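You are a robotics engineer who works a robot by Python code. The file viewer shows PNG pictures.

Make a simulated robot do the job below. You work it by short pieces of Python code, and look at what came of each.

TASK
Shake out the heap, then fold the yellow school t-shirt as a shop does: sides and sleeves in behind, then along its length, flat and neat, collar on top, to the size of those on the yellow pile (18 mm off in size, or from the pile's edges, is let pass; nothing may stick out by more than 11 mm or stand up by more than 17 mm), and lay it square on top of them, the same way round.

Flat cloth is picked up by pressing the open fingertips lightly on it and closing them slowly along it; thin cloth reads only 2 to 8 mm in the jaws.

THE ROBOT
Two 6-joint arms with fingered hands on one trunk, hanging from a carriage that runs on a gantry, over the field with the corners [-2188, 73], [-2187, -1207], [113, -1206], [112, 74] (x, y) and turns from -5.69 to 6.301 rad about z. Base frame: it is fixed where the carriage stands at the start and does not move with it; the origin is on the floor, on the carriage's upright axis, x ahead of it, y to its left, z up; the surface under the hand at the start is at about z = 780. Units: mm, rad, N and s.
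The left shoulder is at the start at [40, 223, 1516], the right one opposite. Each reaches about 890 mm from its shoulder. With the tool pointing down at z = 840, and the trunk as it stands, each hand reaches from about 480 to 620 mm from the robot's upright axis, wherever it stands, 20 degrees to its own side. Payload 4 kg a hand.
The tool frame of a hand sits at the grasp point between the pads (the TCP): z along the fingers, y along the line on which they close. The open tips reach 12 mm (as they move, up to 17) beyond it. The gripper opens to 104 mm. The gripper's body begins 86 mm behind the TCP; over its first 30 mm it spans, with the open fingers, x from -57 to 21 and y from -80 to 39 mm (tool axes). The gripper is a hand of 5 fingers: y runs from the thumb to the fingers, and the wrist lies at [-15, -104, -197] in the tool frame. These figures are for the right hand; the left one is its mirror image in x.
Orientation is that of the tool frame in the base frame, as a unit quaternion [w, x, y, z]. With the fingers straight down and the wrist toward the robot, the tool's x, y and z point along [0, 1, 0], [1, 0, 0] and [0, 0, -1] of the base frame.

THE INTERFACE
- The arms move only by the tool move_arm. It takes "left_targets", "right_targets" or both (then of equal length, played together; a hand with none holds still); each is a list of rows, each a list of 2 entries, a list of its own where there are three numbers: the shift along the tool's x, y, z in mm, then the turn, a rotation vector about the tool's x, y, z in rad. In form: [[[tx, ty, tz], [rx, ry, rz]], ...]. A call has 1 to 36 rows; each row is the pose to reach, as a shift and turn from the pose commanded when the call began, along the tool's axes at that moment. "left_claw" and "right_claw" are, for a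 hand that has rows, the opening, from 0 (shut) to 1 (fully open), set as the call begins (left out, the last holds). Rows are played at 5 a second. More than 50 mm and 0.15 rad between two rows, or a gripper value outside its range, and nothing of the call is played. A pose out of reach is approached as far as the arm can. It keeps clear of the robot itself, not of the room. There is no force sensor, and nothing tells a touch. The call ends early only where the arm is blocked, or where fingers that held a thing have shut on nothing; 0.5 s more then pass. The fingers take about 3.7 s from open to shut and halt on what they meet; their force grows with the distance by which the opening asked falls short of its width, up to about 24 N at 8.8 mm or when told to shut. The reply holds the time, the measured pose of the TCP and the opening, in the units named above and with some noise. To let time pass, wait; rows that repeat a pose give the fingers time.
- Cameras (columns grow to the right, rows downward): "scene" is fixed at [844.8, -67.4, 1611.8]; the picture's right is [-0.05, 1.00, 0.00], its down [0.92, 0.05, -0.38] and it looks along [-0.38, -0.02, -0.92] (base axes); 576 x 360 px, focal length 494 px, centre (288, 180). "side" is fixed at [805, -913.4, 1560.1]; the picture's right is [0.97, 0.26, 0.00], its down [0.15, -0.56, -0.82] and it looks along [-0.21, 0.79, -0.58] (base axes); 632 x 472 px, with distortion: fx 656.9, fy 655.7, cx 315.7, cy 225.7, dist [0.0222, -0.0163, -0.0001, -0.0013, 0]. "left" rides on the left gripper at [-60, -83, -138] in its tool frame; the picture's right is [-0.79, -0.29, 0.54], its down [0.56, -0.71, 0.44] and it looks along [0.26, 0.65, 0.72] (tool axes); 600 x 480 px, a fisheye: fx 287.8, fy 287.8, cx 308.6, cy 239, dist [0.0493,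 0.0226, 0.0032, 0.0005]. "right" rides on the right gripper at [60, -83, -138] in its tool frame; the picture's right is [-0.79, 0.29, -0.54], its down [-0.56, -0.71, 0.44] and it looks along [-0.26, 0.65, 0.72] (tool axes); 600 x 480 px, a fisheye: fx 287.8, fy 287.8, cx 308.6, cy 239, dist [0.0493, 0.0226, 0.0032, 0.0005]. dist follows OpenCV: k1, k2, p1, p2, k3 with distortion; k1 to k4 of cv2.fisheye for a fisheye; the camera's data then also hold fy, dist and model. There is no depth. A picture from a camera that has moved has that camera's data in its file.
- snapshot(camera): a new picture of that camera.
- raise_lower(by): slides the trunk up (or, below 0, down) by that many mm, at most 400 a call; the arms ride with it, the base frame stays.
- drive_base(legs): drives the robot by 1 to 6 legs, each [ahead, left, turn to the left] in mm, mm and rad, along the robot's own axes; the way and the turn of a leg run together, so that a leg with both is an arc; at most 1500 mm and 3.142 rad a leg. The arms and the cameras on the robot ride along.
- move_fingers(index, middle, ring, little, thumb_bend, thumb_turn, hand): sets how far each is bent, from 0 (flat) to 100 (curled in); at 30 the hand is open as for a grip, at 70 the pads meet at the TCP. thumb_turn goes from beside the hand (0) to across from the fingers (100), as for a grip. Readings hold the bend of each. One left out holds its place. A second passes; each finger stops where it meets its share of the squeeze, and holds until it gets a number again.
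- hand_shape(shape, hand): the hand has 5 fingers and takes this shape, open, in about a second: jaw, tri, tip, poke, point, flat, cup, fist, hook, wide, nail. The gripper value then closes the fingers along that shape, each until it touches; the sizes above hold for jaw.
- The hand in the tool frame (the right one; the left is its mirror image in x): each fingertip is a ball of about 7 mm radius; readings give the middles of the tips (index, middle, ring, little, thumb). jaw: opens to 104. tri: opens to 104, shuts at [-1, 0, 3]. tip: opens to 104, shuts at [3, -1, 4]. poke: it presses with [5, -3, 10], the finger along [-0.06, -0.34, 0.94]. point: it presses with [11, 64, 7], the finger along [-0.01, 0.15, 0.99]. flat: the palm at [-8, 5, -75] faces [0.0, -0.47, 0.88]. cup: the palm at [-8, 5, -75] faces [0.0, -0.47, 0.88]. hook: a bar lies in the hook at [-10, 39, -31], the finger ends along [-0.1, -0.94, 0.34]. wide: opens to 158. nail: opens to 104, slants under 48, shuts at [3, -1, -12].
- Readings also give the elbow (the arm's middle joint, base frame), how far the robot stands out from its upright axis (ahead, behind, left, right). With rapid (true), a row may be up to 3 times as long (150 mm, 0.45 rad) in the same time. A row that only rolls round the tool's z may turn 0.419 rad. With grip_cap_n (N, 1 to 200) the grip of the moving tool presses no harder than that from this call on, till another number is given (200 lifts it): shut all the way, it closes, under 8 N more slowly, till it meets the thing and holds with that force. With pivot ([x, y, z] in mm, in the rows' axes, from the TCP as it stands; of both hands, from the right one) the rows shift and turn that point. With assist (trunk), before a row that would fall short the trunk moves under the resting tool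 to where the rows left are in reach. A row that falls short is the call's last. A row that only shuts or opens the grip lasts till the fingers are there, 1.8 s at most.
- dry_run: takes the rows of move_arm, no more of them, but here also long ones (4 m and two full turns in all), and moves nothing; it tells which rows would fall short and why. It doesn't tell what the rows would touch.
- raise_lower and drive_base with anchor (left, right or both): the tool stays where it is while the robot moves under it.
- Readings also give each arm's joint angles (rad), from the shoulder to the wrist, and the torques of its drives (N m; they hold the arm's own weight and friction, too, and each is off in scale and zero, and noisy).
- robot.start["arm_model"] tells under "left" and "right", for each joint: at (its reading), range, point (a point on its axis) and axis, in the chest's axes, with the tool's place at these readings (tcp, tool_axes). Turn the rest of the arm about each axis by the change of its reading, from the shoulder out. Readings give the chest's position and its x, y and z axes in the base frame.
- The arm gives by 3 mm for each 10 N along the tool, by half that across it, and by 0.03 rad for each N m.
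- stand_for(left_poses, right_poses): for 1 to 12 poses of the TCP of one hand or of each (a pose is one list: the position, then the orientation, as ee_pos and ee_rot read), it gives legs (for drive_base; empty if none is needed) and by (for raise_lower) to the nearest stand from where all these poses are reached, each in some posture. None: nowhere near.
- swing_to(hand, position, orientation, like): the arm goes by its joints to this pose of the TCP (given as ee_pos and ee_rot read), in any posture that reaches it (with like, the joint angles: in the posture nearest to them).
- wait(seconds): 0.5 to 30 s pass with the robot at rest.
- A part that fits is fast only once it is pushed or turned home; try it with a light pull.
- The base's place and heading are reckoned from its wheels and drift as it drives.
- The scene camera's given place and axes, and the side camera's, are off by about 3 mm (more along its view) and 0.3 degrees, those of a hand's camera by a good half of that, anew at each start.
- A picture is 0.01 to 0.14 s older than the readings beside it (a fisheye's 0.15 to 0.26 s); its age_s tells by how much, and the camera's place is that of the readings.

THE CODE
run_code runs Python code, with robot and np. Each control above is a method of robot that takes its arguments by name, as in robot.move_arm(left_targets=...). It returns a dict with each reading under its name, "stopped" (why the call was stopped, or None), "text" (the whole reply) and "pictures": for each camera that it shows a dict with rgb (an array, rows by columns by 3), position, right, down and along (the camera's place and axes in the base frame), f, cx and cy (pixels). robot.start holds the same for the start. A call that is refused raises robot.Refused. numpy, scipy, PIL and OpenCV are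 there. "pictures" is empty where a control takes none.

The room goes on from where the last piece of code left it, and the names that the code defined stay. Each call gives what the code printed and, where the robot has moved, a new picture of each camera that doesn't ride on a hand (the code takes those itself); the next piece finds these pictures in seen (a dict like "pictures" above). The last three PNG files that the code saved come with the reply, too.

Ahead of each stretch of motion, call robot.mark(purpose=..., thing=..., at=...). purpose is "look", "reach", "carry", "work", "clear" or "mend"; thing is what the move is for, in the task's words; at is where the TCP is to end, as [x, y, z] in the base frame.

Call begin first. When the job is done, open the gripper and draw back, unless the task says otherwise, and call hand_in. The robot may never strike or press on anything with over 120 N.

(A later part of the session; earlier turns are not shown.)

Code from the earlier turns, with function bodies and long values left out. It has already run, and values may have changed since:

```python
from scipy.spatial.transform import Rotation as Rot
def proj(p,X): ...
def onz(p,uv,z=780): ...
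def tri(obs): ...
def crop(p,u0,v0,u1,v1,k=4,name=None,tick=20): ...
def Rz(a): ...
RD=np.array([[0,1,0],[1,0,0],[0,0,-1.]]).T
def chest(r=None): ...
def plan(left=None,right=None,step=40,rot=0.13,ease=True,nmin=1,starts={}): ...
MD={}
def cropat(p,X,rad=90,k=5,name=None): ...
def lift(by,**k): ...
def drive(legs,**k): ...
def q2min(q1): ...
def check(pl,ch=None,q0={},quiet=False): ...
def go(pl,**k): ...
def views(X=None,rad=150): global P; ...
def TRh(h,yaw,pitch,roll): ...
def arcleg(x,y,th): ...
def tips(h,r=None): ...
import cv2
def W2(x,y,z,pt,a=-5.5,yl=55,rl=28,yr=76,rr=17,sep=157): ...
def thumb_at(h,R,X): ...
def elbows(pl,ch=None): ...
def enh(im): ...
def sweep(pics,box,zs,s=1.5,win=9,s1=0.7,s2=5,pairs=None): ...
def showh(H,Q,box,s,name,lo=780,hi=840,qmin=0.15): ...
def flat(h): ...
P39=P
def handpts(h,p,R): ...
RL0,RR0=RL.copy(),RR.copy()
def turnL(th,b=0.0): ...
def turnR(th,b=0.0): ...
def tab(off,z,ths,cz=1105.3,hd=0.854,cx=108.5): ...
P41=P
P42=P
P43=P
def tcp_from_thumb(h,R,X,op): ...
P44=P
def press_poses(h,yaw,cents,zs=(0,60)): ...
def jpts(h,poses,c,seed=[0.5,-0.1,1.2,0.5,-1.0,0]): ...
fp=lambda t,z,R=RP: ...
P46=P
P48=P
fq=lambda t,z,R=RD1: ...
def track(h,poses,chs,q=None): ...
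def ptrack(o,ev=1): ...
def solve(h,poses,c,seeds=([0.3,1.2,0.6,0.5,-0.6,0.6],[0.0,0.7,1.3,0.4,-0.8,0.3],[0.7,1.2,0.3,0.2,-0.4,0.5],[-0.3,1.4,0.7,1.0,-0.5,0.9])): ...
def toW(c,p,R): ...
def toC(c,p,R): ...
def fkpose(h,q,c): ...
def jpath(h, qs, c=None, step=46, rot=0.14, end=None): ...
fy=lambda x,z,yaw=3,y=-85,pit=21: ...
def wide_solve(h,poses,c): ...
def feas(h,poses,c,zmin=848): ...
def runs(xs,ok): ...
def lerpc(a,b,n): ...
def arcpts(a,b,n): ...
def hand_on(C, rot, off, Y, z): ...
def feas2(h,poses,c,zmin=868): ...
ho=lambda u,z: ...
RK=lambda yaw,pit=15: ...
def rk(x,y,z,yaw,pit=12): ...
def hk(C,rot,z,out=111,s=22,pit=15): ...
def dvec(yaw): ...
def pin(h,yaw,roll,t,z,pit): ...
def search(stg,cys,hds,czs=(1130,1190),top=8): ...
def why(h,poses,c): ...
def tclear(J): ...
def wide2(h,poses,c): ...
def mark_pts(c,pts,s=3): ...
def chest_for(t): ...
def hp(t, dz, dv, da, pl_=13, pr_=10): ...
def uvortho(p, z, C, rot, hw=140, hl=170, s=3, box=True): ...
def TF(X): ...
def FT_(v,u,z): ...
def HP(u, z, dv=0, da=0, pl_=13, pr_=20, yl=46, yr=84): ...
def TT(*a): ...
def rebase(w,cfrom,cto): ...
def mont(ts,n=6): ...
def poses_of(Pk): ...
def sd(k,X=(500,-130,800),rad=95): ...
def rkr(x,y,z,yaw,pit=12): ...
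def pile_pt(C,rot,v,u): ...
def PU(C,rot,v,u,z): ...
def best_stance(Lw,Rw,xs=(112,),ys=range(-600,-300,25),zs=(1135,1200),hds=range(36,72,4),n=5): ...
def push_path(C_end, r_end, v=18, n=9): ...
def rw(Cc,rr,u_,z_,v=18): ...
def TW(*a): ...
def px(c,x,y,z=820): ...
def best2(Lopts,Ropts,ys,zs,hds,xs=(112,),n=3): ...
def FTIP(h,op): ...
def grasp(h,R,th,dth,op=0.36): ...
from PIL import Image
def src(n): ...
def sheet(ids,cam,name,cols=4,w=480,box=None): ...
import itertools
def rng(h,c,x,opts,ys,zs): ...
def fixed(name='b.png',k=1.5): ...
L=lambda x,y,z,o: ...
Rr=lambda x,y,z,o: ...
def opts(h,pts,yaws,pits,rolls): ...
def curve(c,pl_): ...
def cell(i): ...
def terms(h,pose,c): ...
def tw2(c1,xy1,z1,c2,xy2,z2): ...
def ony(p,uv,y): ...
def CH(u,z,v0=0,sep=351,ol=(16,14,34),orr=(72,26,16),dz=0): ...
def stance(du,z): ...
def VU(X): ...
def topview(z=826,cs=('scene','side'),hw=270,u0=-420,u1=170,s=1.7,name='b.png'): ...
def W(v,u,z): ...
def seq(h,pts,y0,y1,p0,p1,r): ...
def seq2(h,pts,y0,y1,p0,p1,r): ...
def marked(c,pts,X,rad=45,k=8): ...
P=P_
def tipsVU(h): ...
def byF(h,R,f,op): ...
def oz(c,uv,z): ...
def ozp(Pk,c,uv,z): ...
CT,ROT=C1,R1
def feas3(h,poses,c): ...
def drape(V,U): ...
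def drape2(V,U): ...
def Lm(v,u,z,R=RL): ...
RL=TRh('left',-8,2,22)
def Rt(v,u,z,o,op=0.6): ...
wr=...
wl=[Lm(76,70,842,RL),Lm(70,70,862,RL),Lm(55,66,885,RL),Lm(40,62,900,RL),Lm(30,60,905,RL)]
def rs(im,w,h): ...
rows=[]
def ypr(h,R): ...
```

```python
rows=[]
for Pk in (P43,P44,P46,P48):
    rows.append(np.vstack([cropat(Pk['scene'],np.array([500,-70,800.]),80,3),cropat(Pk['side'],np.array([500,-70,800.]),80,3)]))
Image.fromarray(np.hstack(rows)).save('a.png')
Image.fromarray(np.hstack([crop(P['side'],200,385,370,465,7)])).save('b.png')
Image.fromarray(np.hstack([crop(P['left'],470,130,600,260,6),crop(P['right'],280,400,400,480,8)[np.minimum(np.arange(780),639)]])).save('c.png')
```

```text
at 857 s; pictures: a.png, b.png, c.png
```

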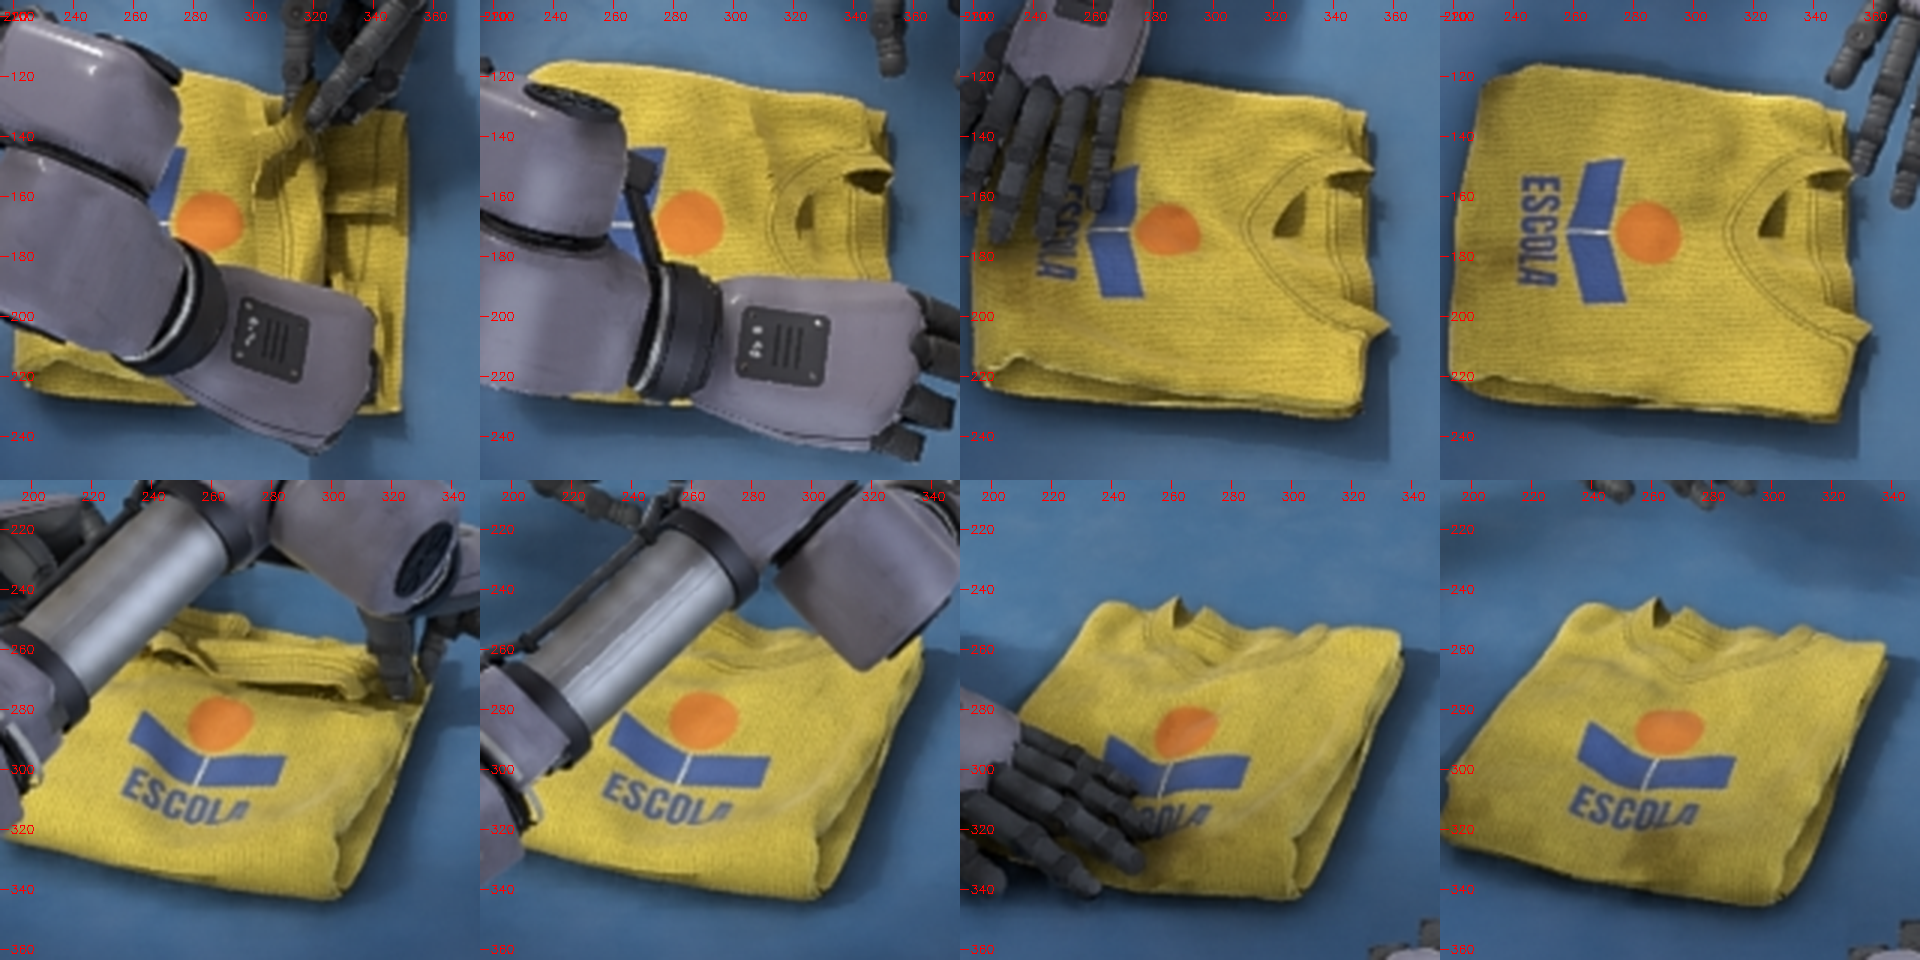

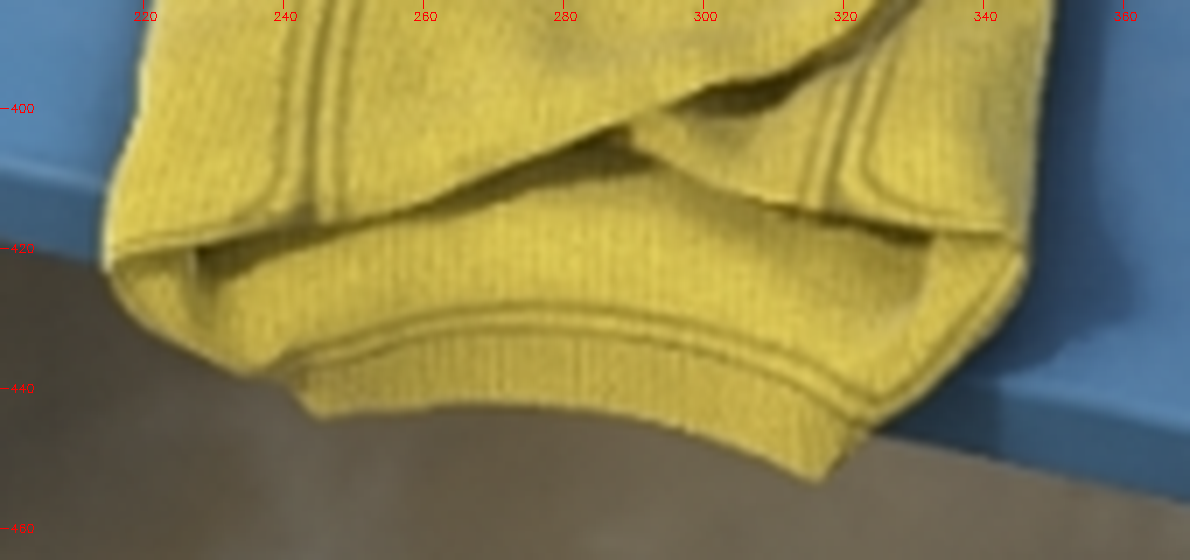

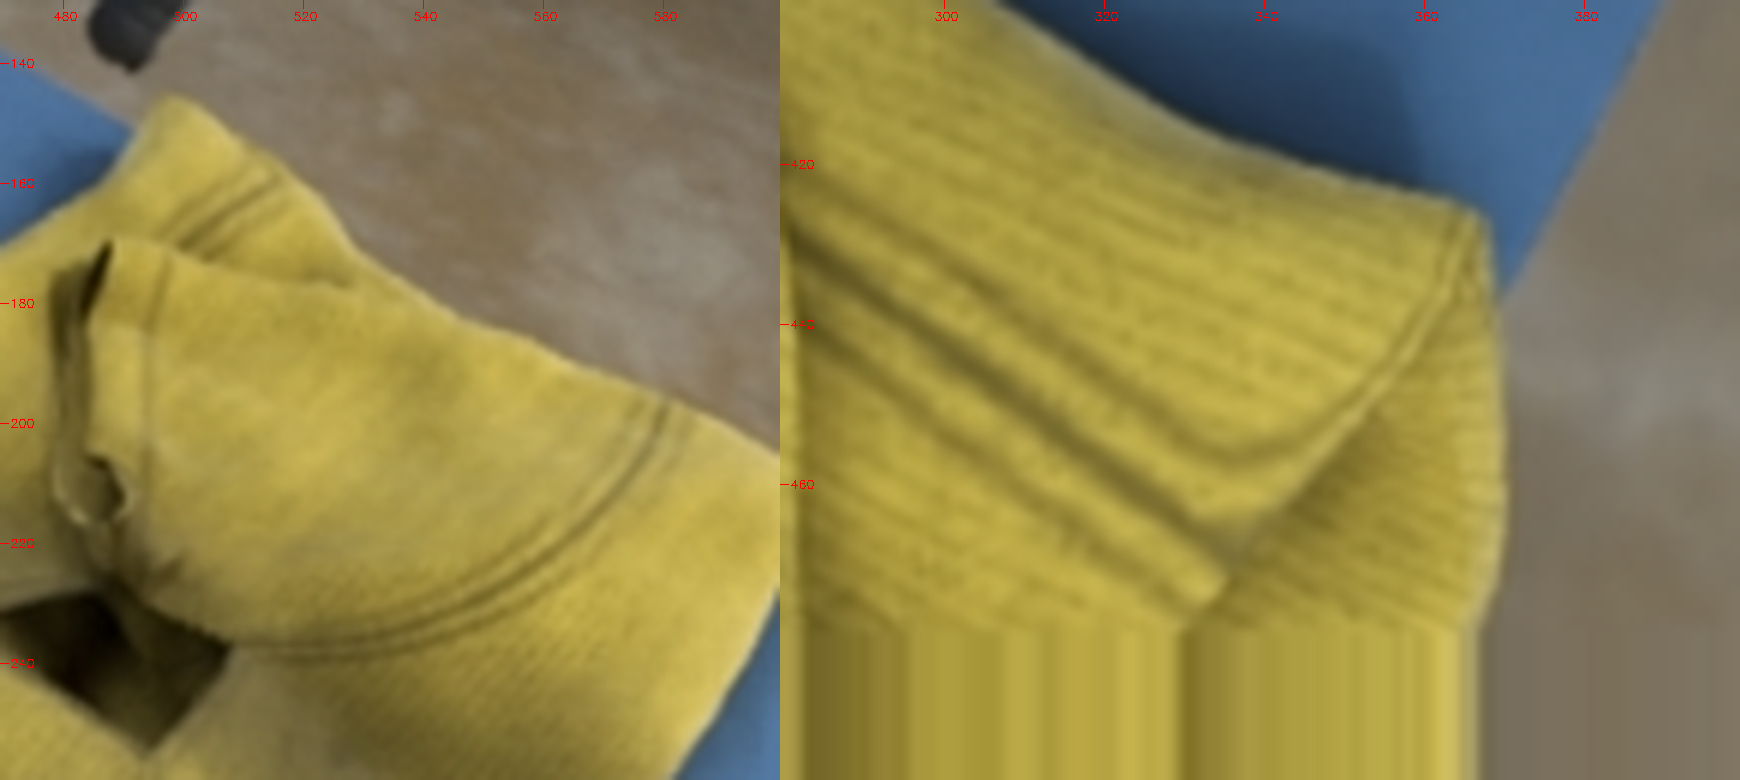

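```python
import time
def feas4(h,poses,c):
    m,Q,J=feas2(h,poses,c); M=MD[h]; lim=np.minimum(Q-M['lo'],M['hi']-Q).min(1); el=J[:,2]
    over=(el[:,0]>150)&(el[:,1]>-410)
    mar=np.minimum.reduce([lim,(Q[:,1]-q2min(Q[:,0]))*3,1.4-Q[:,1],Q[:,2]-0.3,-Q[:,4]-0.25,1.9-np.abs(Q[:,3]),(el[:,2]-860)/60+(~over)*2,(el[:,0]+10)/100])
    return np.where(m<=-1,-1,mar)
gl=W(-84,-318,790); gr=W(78,-320,794); print(gl,gr)
OL=list(itertools.product((52,60,68,76),(45,55),(20,30,40))); OR=list(itertools.product((85,93,101,109),(42,52),(-10,0,10,20)))
t=time.time(); res=[]
for hd,y,z in itertools.product((38,43,48,53),(-960,-920,-880,-840),(1060,1105,1160)):
    c=(112,y,z,np.radians(hd))
    mr=feas4('right',[(gr,TRh('right',*o)) for o in OR],c)
    if mr.max()<0: continue
    ml=feas4('left',[(gl,TRh('left',*o)) for o in OL],c)
    if ml.max()<0: continue
    okL=[(o,round(float(m),2)) for o,m in zip(OL,ml) if m>0.05]; okR=[(o,round(float(m),2)) for o,m in zip(OR,mr) if m>0.05]
    if okL and okR: res.append((max(o[0][0] for o in okL)+max(o[0][0] for o in okR),hd,y,z,sorted(okL,key=lambda a:(-a[0][0],-a[1]))[:3],sorted(okR,key=lambda a:(-a[0][0],-a[1]))[:3]))
res.sort(key=lambda r:-r[0])
for r_ in res[:14]: print(r_)
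print(time.time()-t)
```

```text
[ 520.621 -350.885  790.   ] [ 680.026 -321.938  794.   ]
(153, 43, -840, 1160, [((52, 55, 40), 0.14)], [((101, 42, -10), 0.1), ((93, 52, -10), 0.29), ((93, 42, -10), 0.25)])
(153, 48, -880, 1105, [((52, 55, 40), 0.08)], [((101, 42, -10), 0.33), ((101, 52, -10), 0.25), ((93, 42, 0), 0.34)])
(153, 48, -880, 1160, [((60, 55, 40), 0.05), ((52, 55, 40), 0.21), ((52, 45, 40), 0.07)], [((93, 42, -10), 0.31), ((85, 42, 0), 0.28), ((85, 42, -10), 0.2)])
(153, 53, -960, 1060, [((60, 55, 40), 0.11), ((52, 55, 40), 0.28), ((52, 45, 40), 0.23)], [((93, 42, -10), 0.09), ((85, 42, -10), 0.15), ((85, 52, -10), 0.09)])
(153, 53, -920, 1105, [((52, 55, 40), 0.2)], [((101, 42, -10), 0.11), ((93, 42, -10), 0.33), ((93, 52, -10), 0.3)])
(153, 53, -880, 1160, [((52, 55, 40), 0.09)], [((101, 42, -10), 0.36), ((93, 42, -10), 0.35), ((93, 42, 0), 0.28)])
(145, 38, -880, 1105, [((60, 45, 40), 0.11), ((52, 45, 40), 0.23), ((52, 45, 30), 0.08)], [((85, 52, -10), 0.09), ((85, 42, -10), 0.07)])
(145, 38, -840, 1160, [((52, 45, 40), 0.14), ((52, 55, 40), 0.05)], [((93, 42, -10), 0.07), ((85, 52, -10), 0.2), ((85, 42, -10), 0.12)])
(145, 43, -880, 1105, [((52, 55, 40), 0.17), ((52, 45, 40), 0.16)], [((93, 52, -10), 0.26), ((93, 42, -10), 0.2), ((85, 42, 0), 0.21)])
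(145, 48, -920, 1105, [((60, 55, 40), 0.09), ((52, 45, 40), 0.25), ((52, 55, 40), 0.22)], [((85, 42, -10), 0.16), ((85, 52, -10), 0.14)])
(145, 53, -920, 1160, [((60, 55, 40), 0.13), ((52, 55, 40), 0.2), ((52, 45, 40), 0.19)], [((85, 42, -10), 0.12)])
(137, 43, -880, 1160, [((52, 45, 40), 0.19), ((52, 55, 40), 0.13)], [((85, 42, -10), 0.16)])
1.452486515045166
at 857 s; pictures: none, as the robot has not moved
```

```python
vax=Rz(np.radians(ROT))[:,0]
def turn(R0,th,b=0.0,yw=0.0): return Rz(np.radians(yw))@Rot.from_rotvec(-vax*np.radians(th)).as_matrix()@R0@Rot.from_rotvec([0,np.radians(b),0]).as_matrix()
for o in [(52,55,30),(52,50,36),(52,55,40),(56,50,40)]:
    R=TRh('left',*o); print(o,'y',(Rz(-np.radians(ROT))@R[:,1]).round(2),'z',(Rz(-np.radians(ROT))@R[:,2]).round(2),[VU(t).round().astype(int).tolist() for t in handpts('left',gl,R)])
R0L=TRh('left',52,52,37); R0R=TRh('right',95,42,-6)
print('R y',(Rz(-np.radians(ROT))@R0R[:,1]).round(2),'z',(Rz(-np.radians(ROT))@R0R[:,2]).round(2))
def stage(u,z,thsL,thsR,c,bs=(-16,-8,0,8,16),yws=(0,-10)):
    kl=list(itertools.product(thsL,bs,yws)); kr=list(itertools.product(thsR,bs,yws))
    ml=feas4('left',[(W(-82,u,z),turn(R0L,*k)) for k in kl],c); mr=feas4('right',[(W(82,u,z),turn(R0R,*k)) for k in kr],c)
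    return ml.max(),kl[ml.argmax()],mr.max(),kr[mr.argmax()]
t=time.time(); res=[]
for hd,x,y,z in itertools.product((46,52,58),(112,70),(-580,-545,-510,-475),(1105,1160,1215)):
    c=(x,y,z,np.radians(hd))
    b=stage(74,852,(50,60),(38,48),c)
    if min(b[0],b[2])<0: continue
    a=stage(20,915,(36,46),(24,34),c)
    res.append((round(float(min(a[0],a[2],b[0],b[2])),2),x,y,z,hd,[round(float(k),2) for k in (a[0],a[2],b[0],b[2])],a[1],a[3],b[1],b[3]))
res.sort(key=lambda r:-r[0])
for r_ in res[:12]: print(r_)
print(time.time()-t)
```

```text
(52, 55, 30) y [0.43 0.38 0.82] z [ 0.86  0.09 -0.5 ] [[-142, -302, 803], [-153, -288, 801], [-121, -292, 807], [-134, -279, 806], [-121, -284, 828], [-135, -270, 822], [-176, -270, 829], [-198, -279, 820]]
(52, 50, 36) y [0.49 0.42 0.77] z [ 0.85 -0.04 -0.52] [[-140, -296, 803], [-150, -282, 799], [-118, -288, 805], [-130, -274, 803], [-117, -277, 825], [-130, -263, 818], [-171, -259, 826], [-194, -266, 818]]
(52, 55, 40) y [0.43 0.38 0.82] z [ 0.9  -0.07 -0.44] [[-139, -293, 798], [-148, -278, 794], [-118, -286, 803], [-129, -272, 800], [-118, -276, 823], [-130, -261, 815], [-171, -255, 819], [-193, -261, 809]]
(56, 50, 40) y [0.45 0.45 0.77] z [ 0.87 -0.04 -0.49] [[-140, -296, 800], [-151, -283, 796], [-119, -288, 803], [-132, -274, 800], [-119, -277, 823], [-132, -263, 815], [-173, -259, 821], [-195, -268, 813]]
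R y [0.08 0.74 0.67] z [ 0.17  0.65 -0.74]
(0.2, 112, -545, 1160, 58, [0.25, 0.39, 0.37, 0.2], (36, -16, -10), (24, 16, 0), (60, -16, -10), (38, 0, 0))
(0.19, 112, -475, 1215, 52, [0.19, 0.34, 0.37, 0.19], (36, -16, -10), (24, 16, 0), (50, -8, -10), (38, 16, -10))
(0.17, 112, -510, 1105, 52, [0.21, 0.29, 0.42, 0.17], (36, -16, -10), (24, 16, 0), (50, -16, -10), (38, 16, -10))
(0.17, 112, -545, 1105, 58, [0.17, 0.38, 0.36, 0.2], (36, -16, -10), (24, 16, 0), (50, -16, -10), (38, 8, -10))
(0.16, 112, -545, 1215, 58, [0.3, 0.39, 0.37, 0.16], (36, -16, -10), (24, 16, 0), (50, -8, -10), (38, -8, 0))
(0.13, 70, -545, 1160, 58, [0.13, 0.45, 0.31, 0.18], (36, -16, -10), (24, 16, 0), (60, -16, -10), (38, -16, 0))
(0.12, 112, -510, 1160, 52, [0.3, 0.3, 0.43, 0.12], (36, -16, -10), (24, 16, 0), (60, -16, -10), (38, 8, -10))
(0.12, 112, -510, 1215, 52, [0.35, 0.3, 0.43, 0.12], (36, -16, -10), (24, 16, 0), (50, -8, -10), (38, 0, 0))
(0.12, 70, -510, 1160, 52, [0.12, 0.37, 0.37, 0.14], (36, -16, -10), (24, 16, 0), (50, -16, -10), (38, -8, 0))
(0.11, 70, -510, 1215, 52, [0.24, 0.37, 0.36, 0.11], (36, -16, -10), (24, 16, 0), (50, -8, -10), (38, -16, 0))
(0.1, 70, -475, 1160, 46, [0.17, 0.29, 0.33, 0.1], (36, -16, -10), (24, 16, 0), (60, 0, -10), (38, 0, 0))
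(0.1, 112, -580, 1105, 58, [0.3, 0.35, 0.39, 0.1], (36, -16, -10), (24, 16, 0), (60, -16, -10), (38, -16, 0))
3.583888292312622
at 857 s; pictures: none, as the robot has not moved
```

```python
S0=(112,-880,1160,np.radians(48)); c0=chest()
R0L=TRh('left',52,53,37); R0R=TRh('right',93,42,-7)
hl=(gl+[-32,-22,42],TRh('left',52,50,37)); hr=(gr+[6,-62,42],TRh('right',93,40,-7))
for h,q in (('left',hl),('left',(gl,R0L)),('right',hr),('right',(gr,R0R))): print(h,terms(h,q,S0))
wl=rebase(hl,S0,c0); wr=rebase(hr,S0,c0); print(wl[0],wr[0])
pl=plan(left=[wl],right=[wr],step=25,rot=0.09); ok=check(pl)
for i in range(0,len(pl['left']),3): print(pl['left'][i][0].round(),pl['right'][i][0].round())
```

```text
left m -0.13 lim 0.17 body -0.04 q [ 0.15 -0.23  1.74  0.87 -0.53 -0.62] elb [  86 -694  834] wr [ 274 -435  847]
left m 0.12 lim 0.25 body 0.04 q [ 0.26 -0.15  1.46  1.31 -0.42 -1.03] elb [  90 -649  839] wr [ 306 -413  796]
right m 0.35 lim 0.35 body 0.27 q [ 0.68 -0.05  1.17  0.92 -0.83 -1.03] elb [ 452 -810  912] wr [ 688 -591  920]
right m 0.18 lim 0.33 body 0.33 q [ 0.98 -0.07  0.48  1.35 -0.62 -1.58] elb [ 489 -759  994] wr [ 682 -532  871]
[625.361 -49.299 972.   ] [ 757.187 -196.652  976.   ]
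left n 11 maxerr 0.0  body -0.04@9 lim 0.17 |q5| 0.53 dq 0.13 elb y<58 z>973 wr y<133 z>987 end [ 0.15 -0.23  1.74  0.87 -0.53 -0.62]
right n 11 maxerr 0.0  body 0.23@3 lim 0.33 |q5| 0.83 dq 0.09 elb y<-327 z>1040 wr y<-344 z>1044 end [ 0.68 -0.05  1.17  0.92 -0.83 -1.03]
[560.  29. 915.] [ 696. -235.  885.]
[581.   5. 933.] [ 716. -223.  913.]
[601. -20. 951.] [ 735. -211.  942.]
[622. -45. 969.] [ 754. -199.  971.]
at 857 s; pictures: none, as the robot has not moved
```

```python
hl=(gl+[-18,-12,48],TRh('left',49,50,39)); print(terms('left',hl,S0))
wl=rebase(hl,S0,c0)
pl=plan(left=[wl],right=[wr],step=25,rot=0.09); ok=check(pl)
robot.mark(purpose='reach',thing='shoulder corners of the yellow school t-shirt',at=hr[0].round().tolist())
if ok:
    go(pl,lc=0.52,rc=0.52)
    drive([arcleg(S0[0],S0[1],S0[3])])
    views(); P146=P; topview(drape2,hw=200,s=1.7)
```

```text
m 0.05 lim 0.23 body 0.02 q [ 0.23 -0.17  1.66  0.99 -0.58 -0.65] elb [  88 -662  836] wr [ 284 -408  850]
left n 11 maxerr 0.0  body 0.01@8 lim 0.23 |q5| 0.58 dq 0.14 elb y<59 z>975 wr y<134 z>990 end [ 0.23 -0.17  1.66  0.99 -0.58 -0.65]
right n 11 maxerr 0.0  body 0.23@3 lim 0.33 |q5| 0.83 dq 0.09 elb y<-327 z>1040 wr y<-344 z>1044 end [ 0.68 -0.05  1.17  0.92 -0.83 -1.03]
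left n 11 maxerr 0.0  body 0.01@8 lim 0.23 |q5| 0.58 dq 0.14 elb y<59 z>975 wr y<134 z>990 end [ 0.23 -0.17  1.66  0.99 -0.58 -0.65]
right n 11 maxerr 0.0  body 0.23@3 lim 0.33 |q5| 0.83 dq 0.09 elb y<-327 z>1040 wr y<-344 z>1044 end [ 0.68 -0.05  1.17  0.92 -0.83 -1.03]
t 859.5 stopped None chest [   0.4   -141.7   1300.       0.053]
  left [642.1 -52.4 977.8] err [-0.2 -0.3 -0.2] rot err 0.004 w 54.0 q [ 0.22 -0.18  0.    1.67  0.98 -0.58 -0.64] elb [137.0, 29.0, 977.0]
  right [ 756.3 -196.5  975.7] err [-0.9  0.2 -0.3] rot err 0.002 w 54.3 q [ 0.68 -0.05  0.    1.18  0.91 -0.83 -1.02] elb [290.0, -332.0, 1051.0]
t 863.8 stopped None chest [ 113.2   -881.4   1300.       0.836]
  left [ 504.9 -365.   977.2] err [0. 0. 0.] rot err 0.000 w 54.0 q [ 0.23 -0.18  0.    1.66  0.99 -0.58 -0.64] elb [90.0, -664.0, 977.0]
  right [ 687.4 -386.9  975.7] err [0. 0. 0.] rot err 0.000 w 54.3 q [ 0.68 -0.05  0.    1.18  0.91 -0.83 -1.02] elb [453.0, -812.0, 1051.0]
at 864 s; pictures: scene, side, a.png, b.png
```

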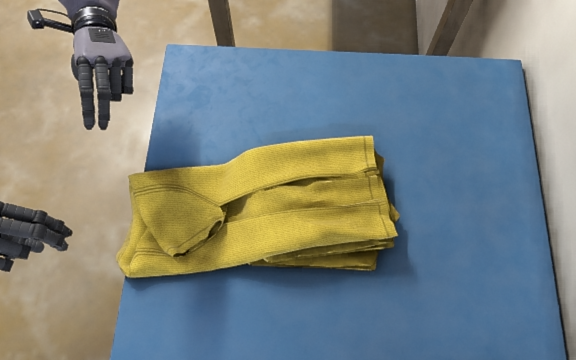

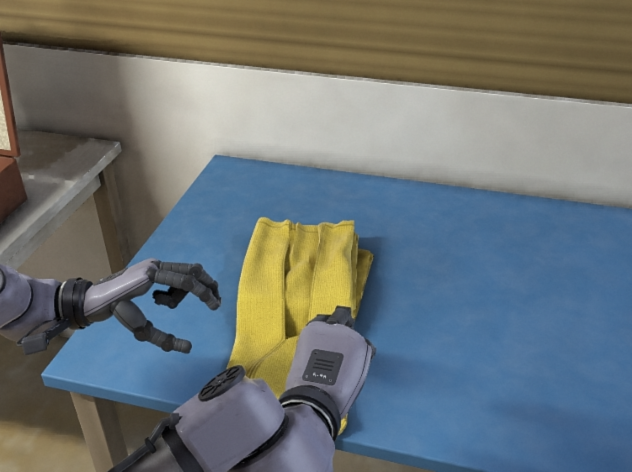

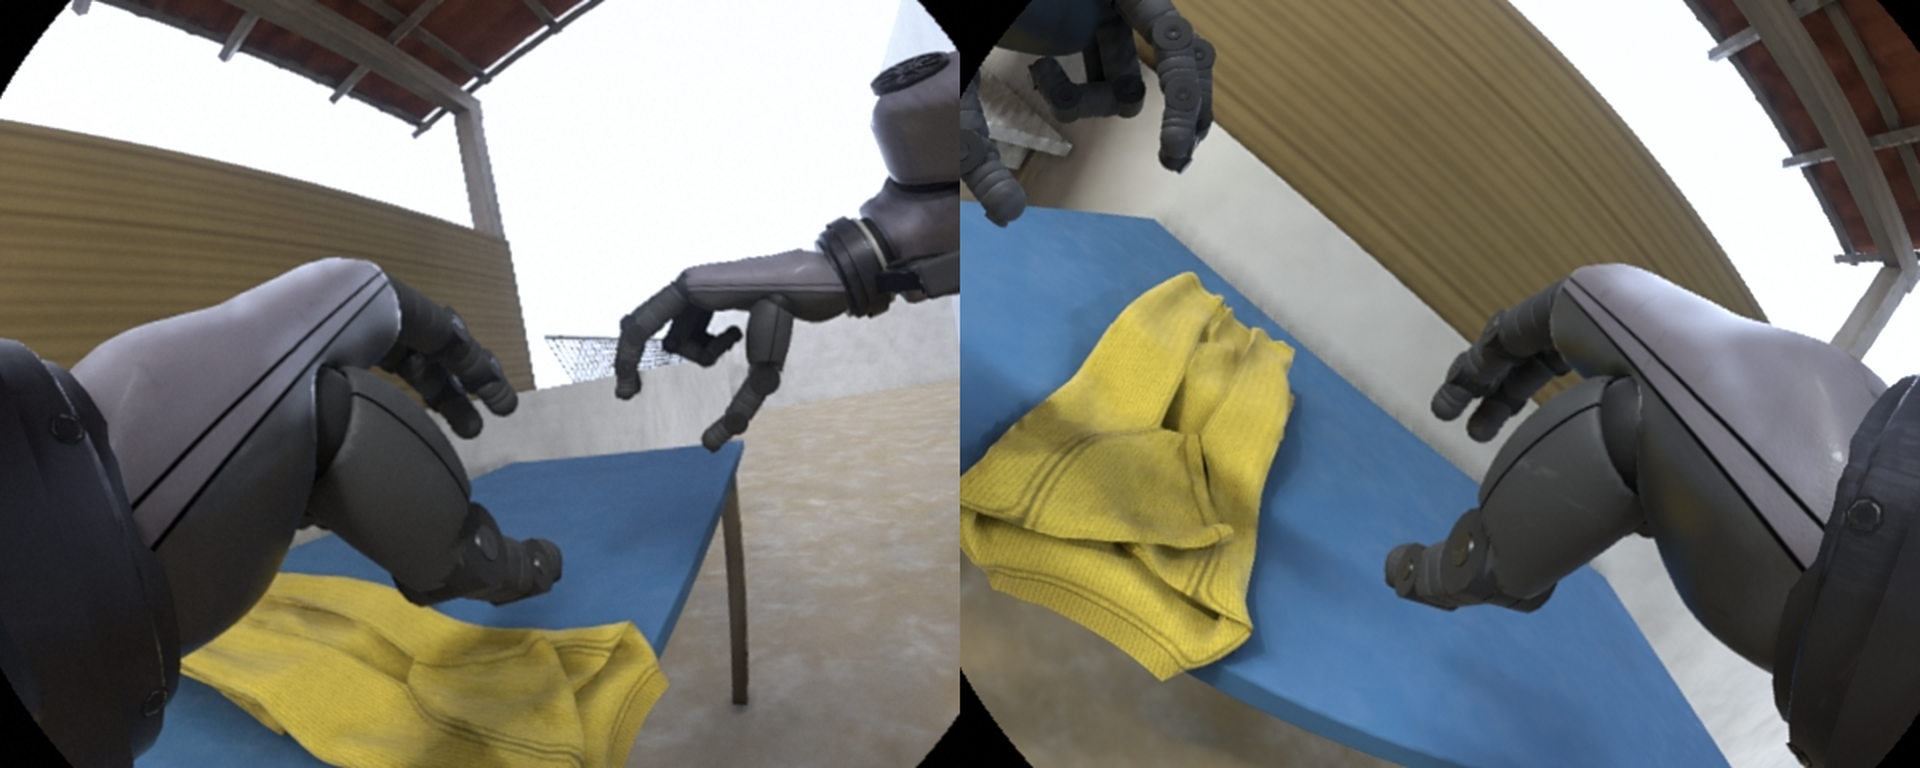

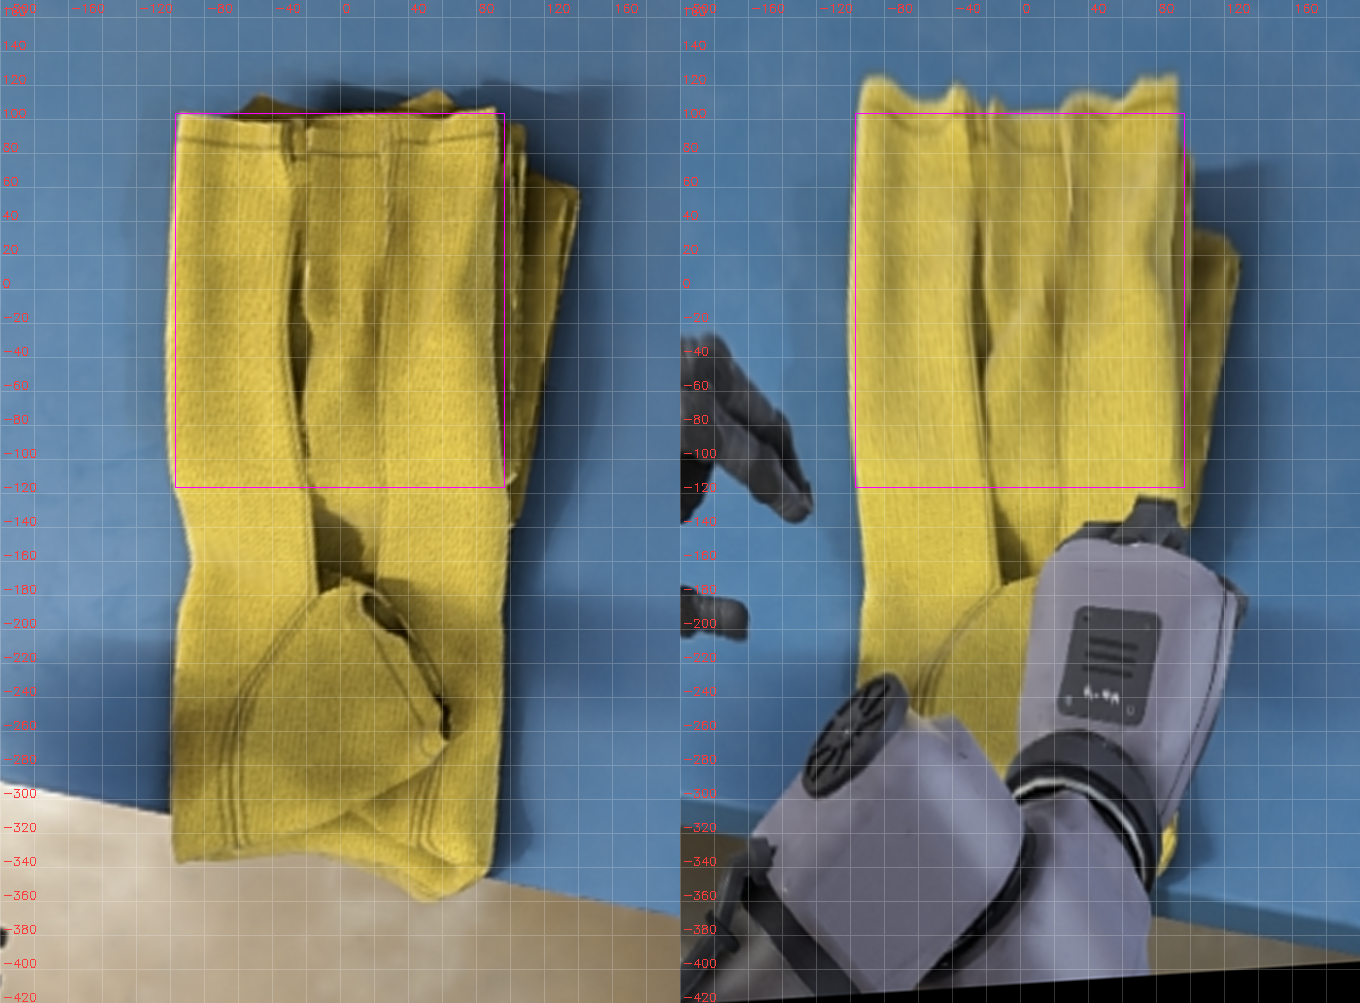

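```python
lift(-140)
views(); P147=P
print(tipsVU('left'),tipsVU('right'))
Image.fromarray(np.hstack([crop(P['left'],260,240,480,440,4),crop(P['right'],40,170,310,370,4)])).save('b.png')
Image.fromarray(np.hstack([crop(P['scene'],80,140,180,300,6),crop(P['side'],160,350,320,470,8)])).save('c.png')
```

```text
t 866.1 stopped None chest [ 113.3   -881.5   1160.2      0.836]
  left [ 505.2 -365.   838. ] err [0. 0. 0.] rot err 0.000 w 54.0 q [ 0.23 -0.18  0.    1.66  0.98 -0.58 -0.64] elb [90.0, -664.0, 837.0]
  right [ 687.3 -386.7  836.6] err [0. 0. 0.] rot err 0.000 w 54.3 q [ 0.68 -0.05  0.    1.18  0.91 -0.83 -1.02] elb [453.0, -812.0, 911.0]
[[ -80.1 -324.1  865.8]
 [ -82.  -306.6  857.2]
 [-116.7 -342.6  809.6]] [[  68.9 -354.3  854.5]
 [  86.4 -358.5  857. ]
 [  69.5 -409.1  811.8]]
at 866 s; pictures: scene, side, a.png, b.png, c.png
```

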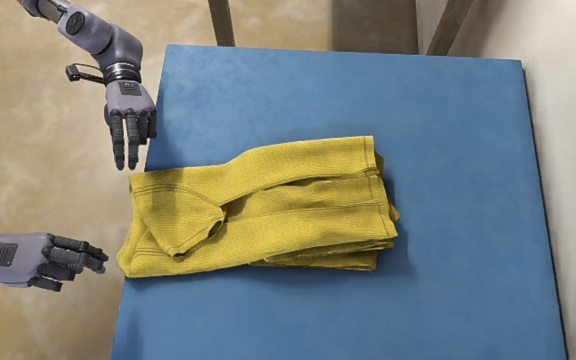

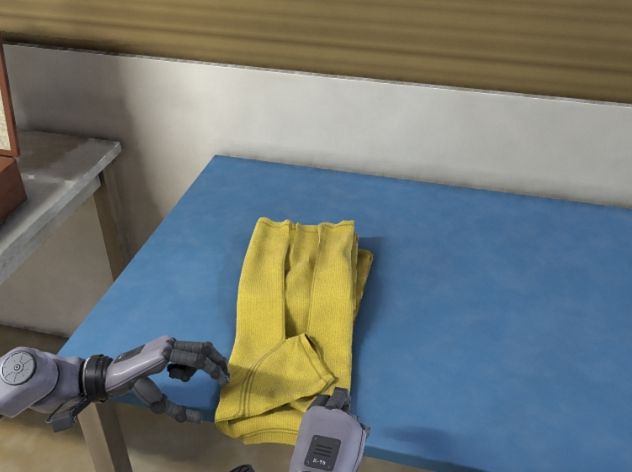

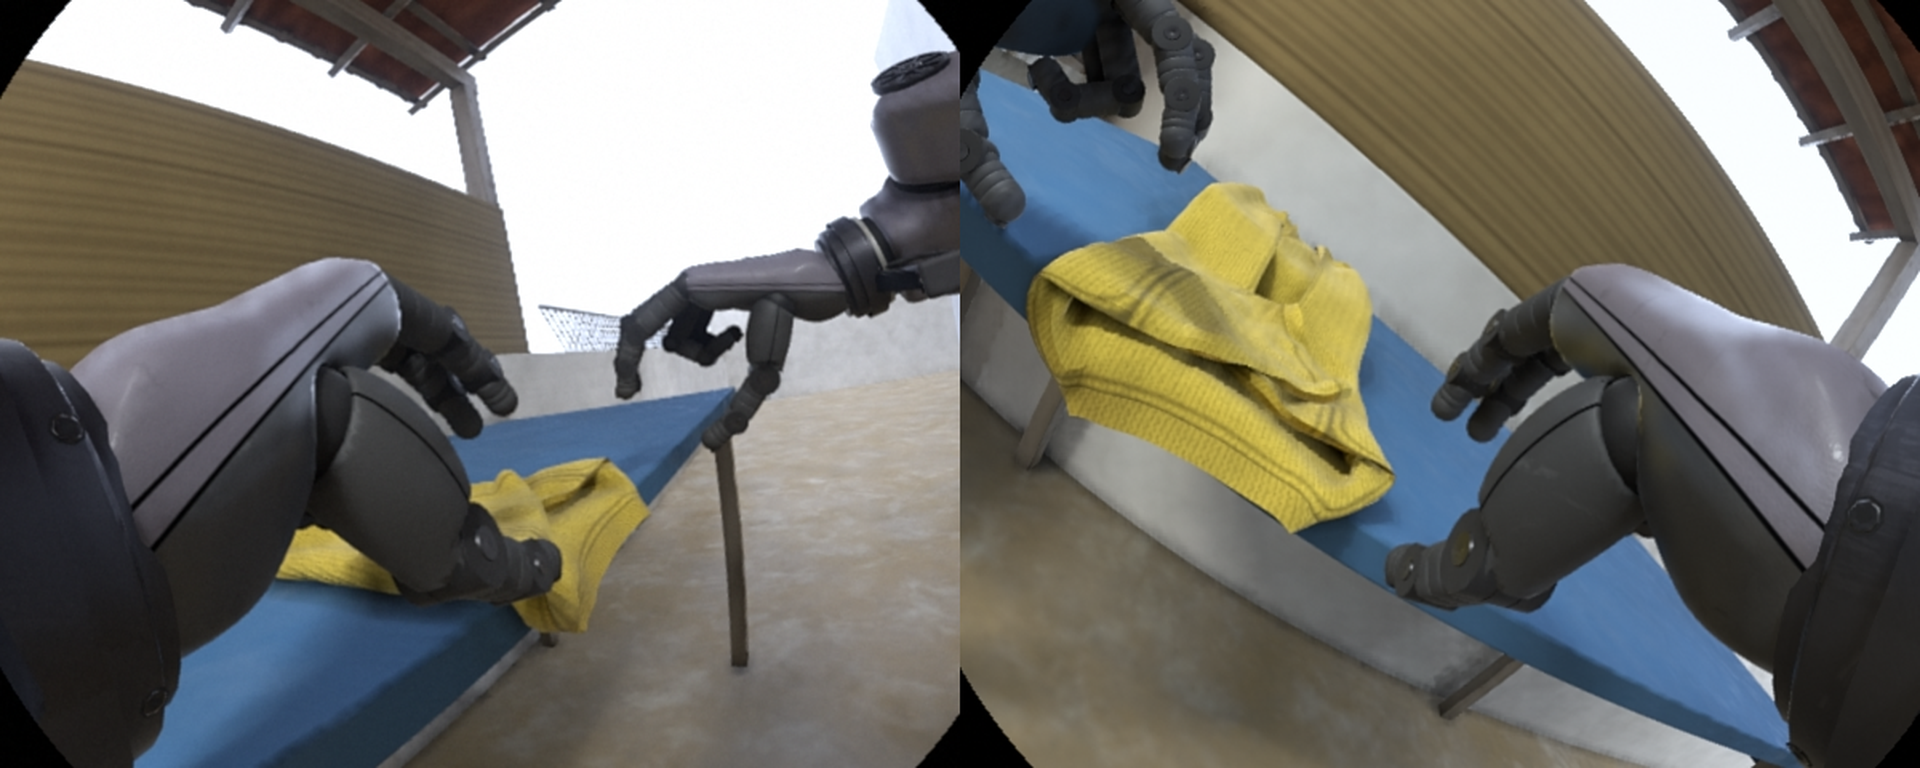

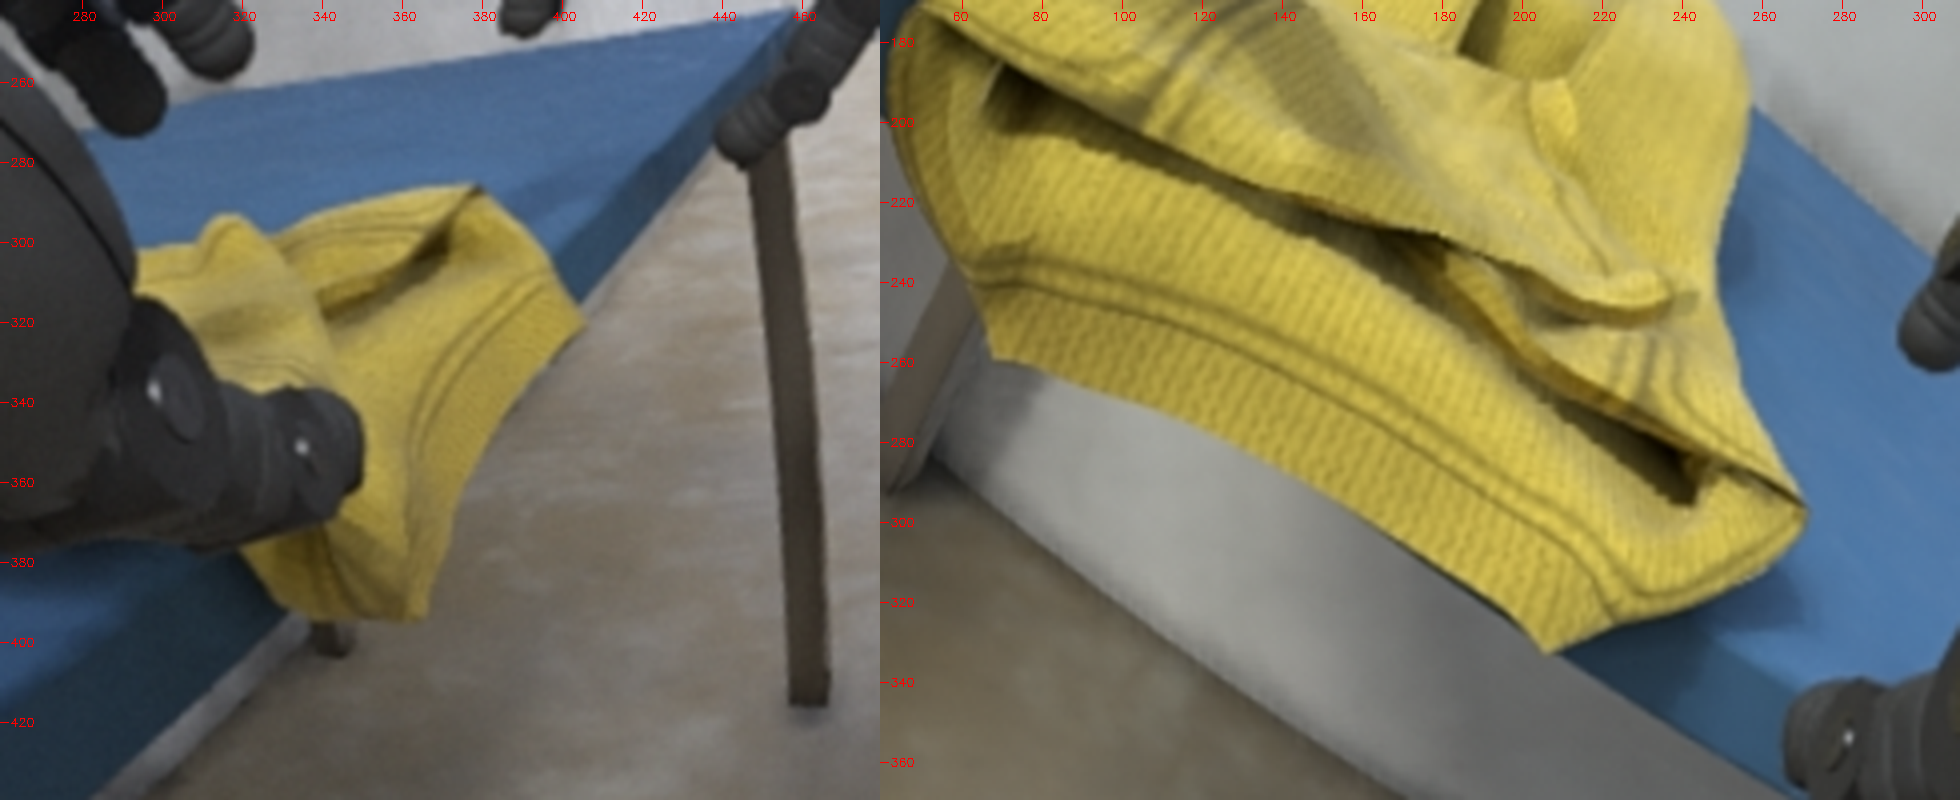

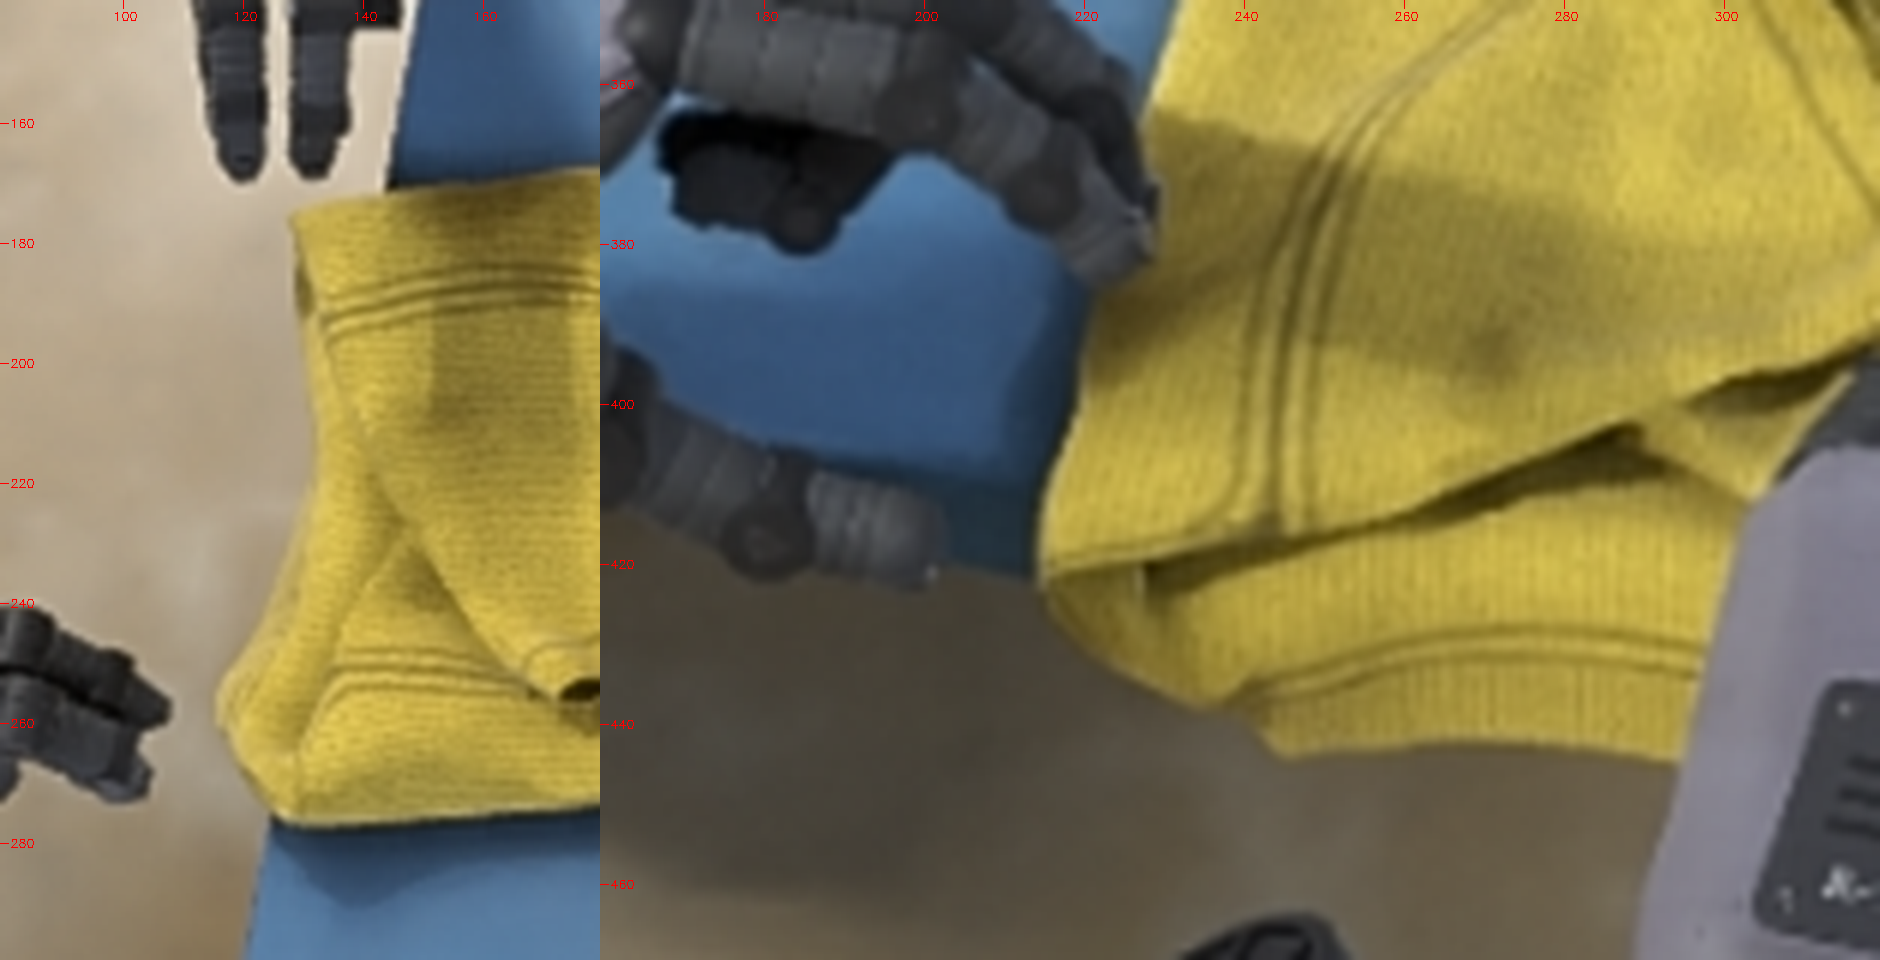

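```python
def t2(*a):
    X,e=tri([(Pk[c],(u,v)) for Pk,c,u,v in a]); return X.round(1),VU(X),np.round(e,1)
print('far corner',t2((P147,'right',271,298),(P147,'left',378,286),(P146,'right',182.5,395)))
print('far collar base',t2((P147,'right',223,325),(P147,'left',396,307)))
print('far peak',t2((P147,'right',206,333),(P147,'left',405.5,320),(P146,'right',127,425)))
print('far armhole top',t2((P147,'right',229,272),(P147,'left',362,298)))
print('near peak',t2((P147,'right',68,259),(P147,'left',365,394)),t2((P147,'side',245,444),(P147,'right',68,259)))
print('near collar base',t2((P147,'right',63,240),(P147,'left',348,393)),t2((P147,'side',237,438),(P147,'right',63,240)))
print('near corner',t2((P147,'right',49,172),(P147,'side',215,421),(P147,'scene',128,176)))
print('near armhole top',t2((P147,'right',109,198),(P147,'side',243,416),(P147,'scene',133,192)))
print('table edge',[onz(P147[c],np.array(uv,float),780.6).round(1) for c,uv in (('right',(247,331)),('right',(285,352)),('left',(300,386)),('left',(282,400)),('scene',(144,170)),('scene',(124,277)))])
for h in ('left','right'):
    for c in ('scene','side'): print(h,c,[proj(P[c],t).round(1).tolist() for t in tips(h)])
```

```text
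far corner (array([ 692.8, -332. ,  804.9]), array([  88.6, -332.3,  804.9]), array([1.7, 3.3, 2.2]))
far collar base (array([ 669.1, -360. ,  781.4]), array([  60. , -355.3,  781.4]), array([5.5, 5.5]))
far peak (array([ 661.4, -370.4,  770.8]), array([  50.5, -364. ,  770.8]), array([2.3, 2.6, 0.5]))
far armhole top (array([ 654. , -325.6,  800.3]), array([  51.8, -318.6,  800.3]), array([2.8, 2.8]))
near peak (array([ 553.6, -364.3,  745.1]), array([ -54.2, -337.5,  745.1]), array([1.2, 1.2])) (array([ 549.2, -353.2,  734.8]), array([ -56.4, -325.7,  734.8]), array([0.2, 0.2]))
near collar base (array([ 541.3, -357.1,  751.1]), array([ -64.9, -328. ,  751.1]), array([2.6, 2.6])) (array([ 538. , -353. ,  744.8]), array([ -67.3, -323.4,  744.8]), array([0.5, 0.5]))
near corner (array([ 513.9, -370.5,  792.4]), array([ -94.3, -336. ,  792.4]), array([2.9, 3. , 1.8]))
near armhole top (array([ 550. , -354.2,  798.3]), array([ -55.8, -326.9,  798.3]), array([4.2, 1.2, 4.5]))
table edge [array([ 686.9, -357.7,  780.6]), array([ 724.3, -353.4,  780.6]), array([ 499.9, -345.9,  780.6]), array([ 481. , -346. ,  780.6]), array([ 495. , -349.4,  780.6]), array([ 691.8, -351.3,  780.6])]
left scene [[123.1, 166.1], [135.2, 165.8], [122.0, 161.7]]
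left side [[222.0, 382.1], [223.4, 376.5], [196.7, 418.4]]
right scene [[107.2, 258.2], [104.0, 269.3], [82.1, 269.5]]
right side [[329.7, 411.0], [342.8, 413.0], [327.7, 466.7]]
at 866 s; pictures: none, as the robot has not moved
```

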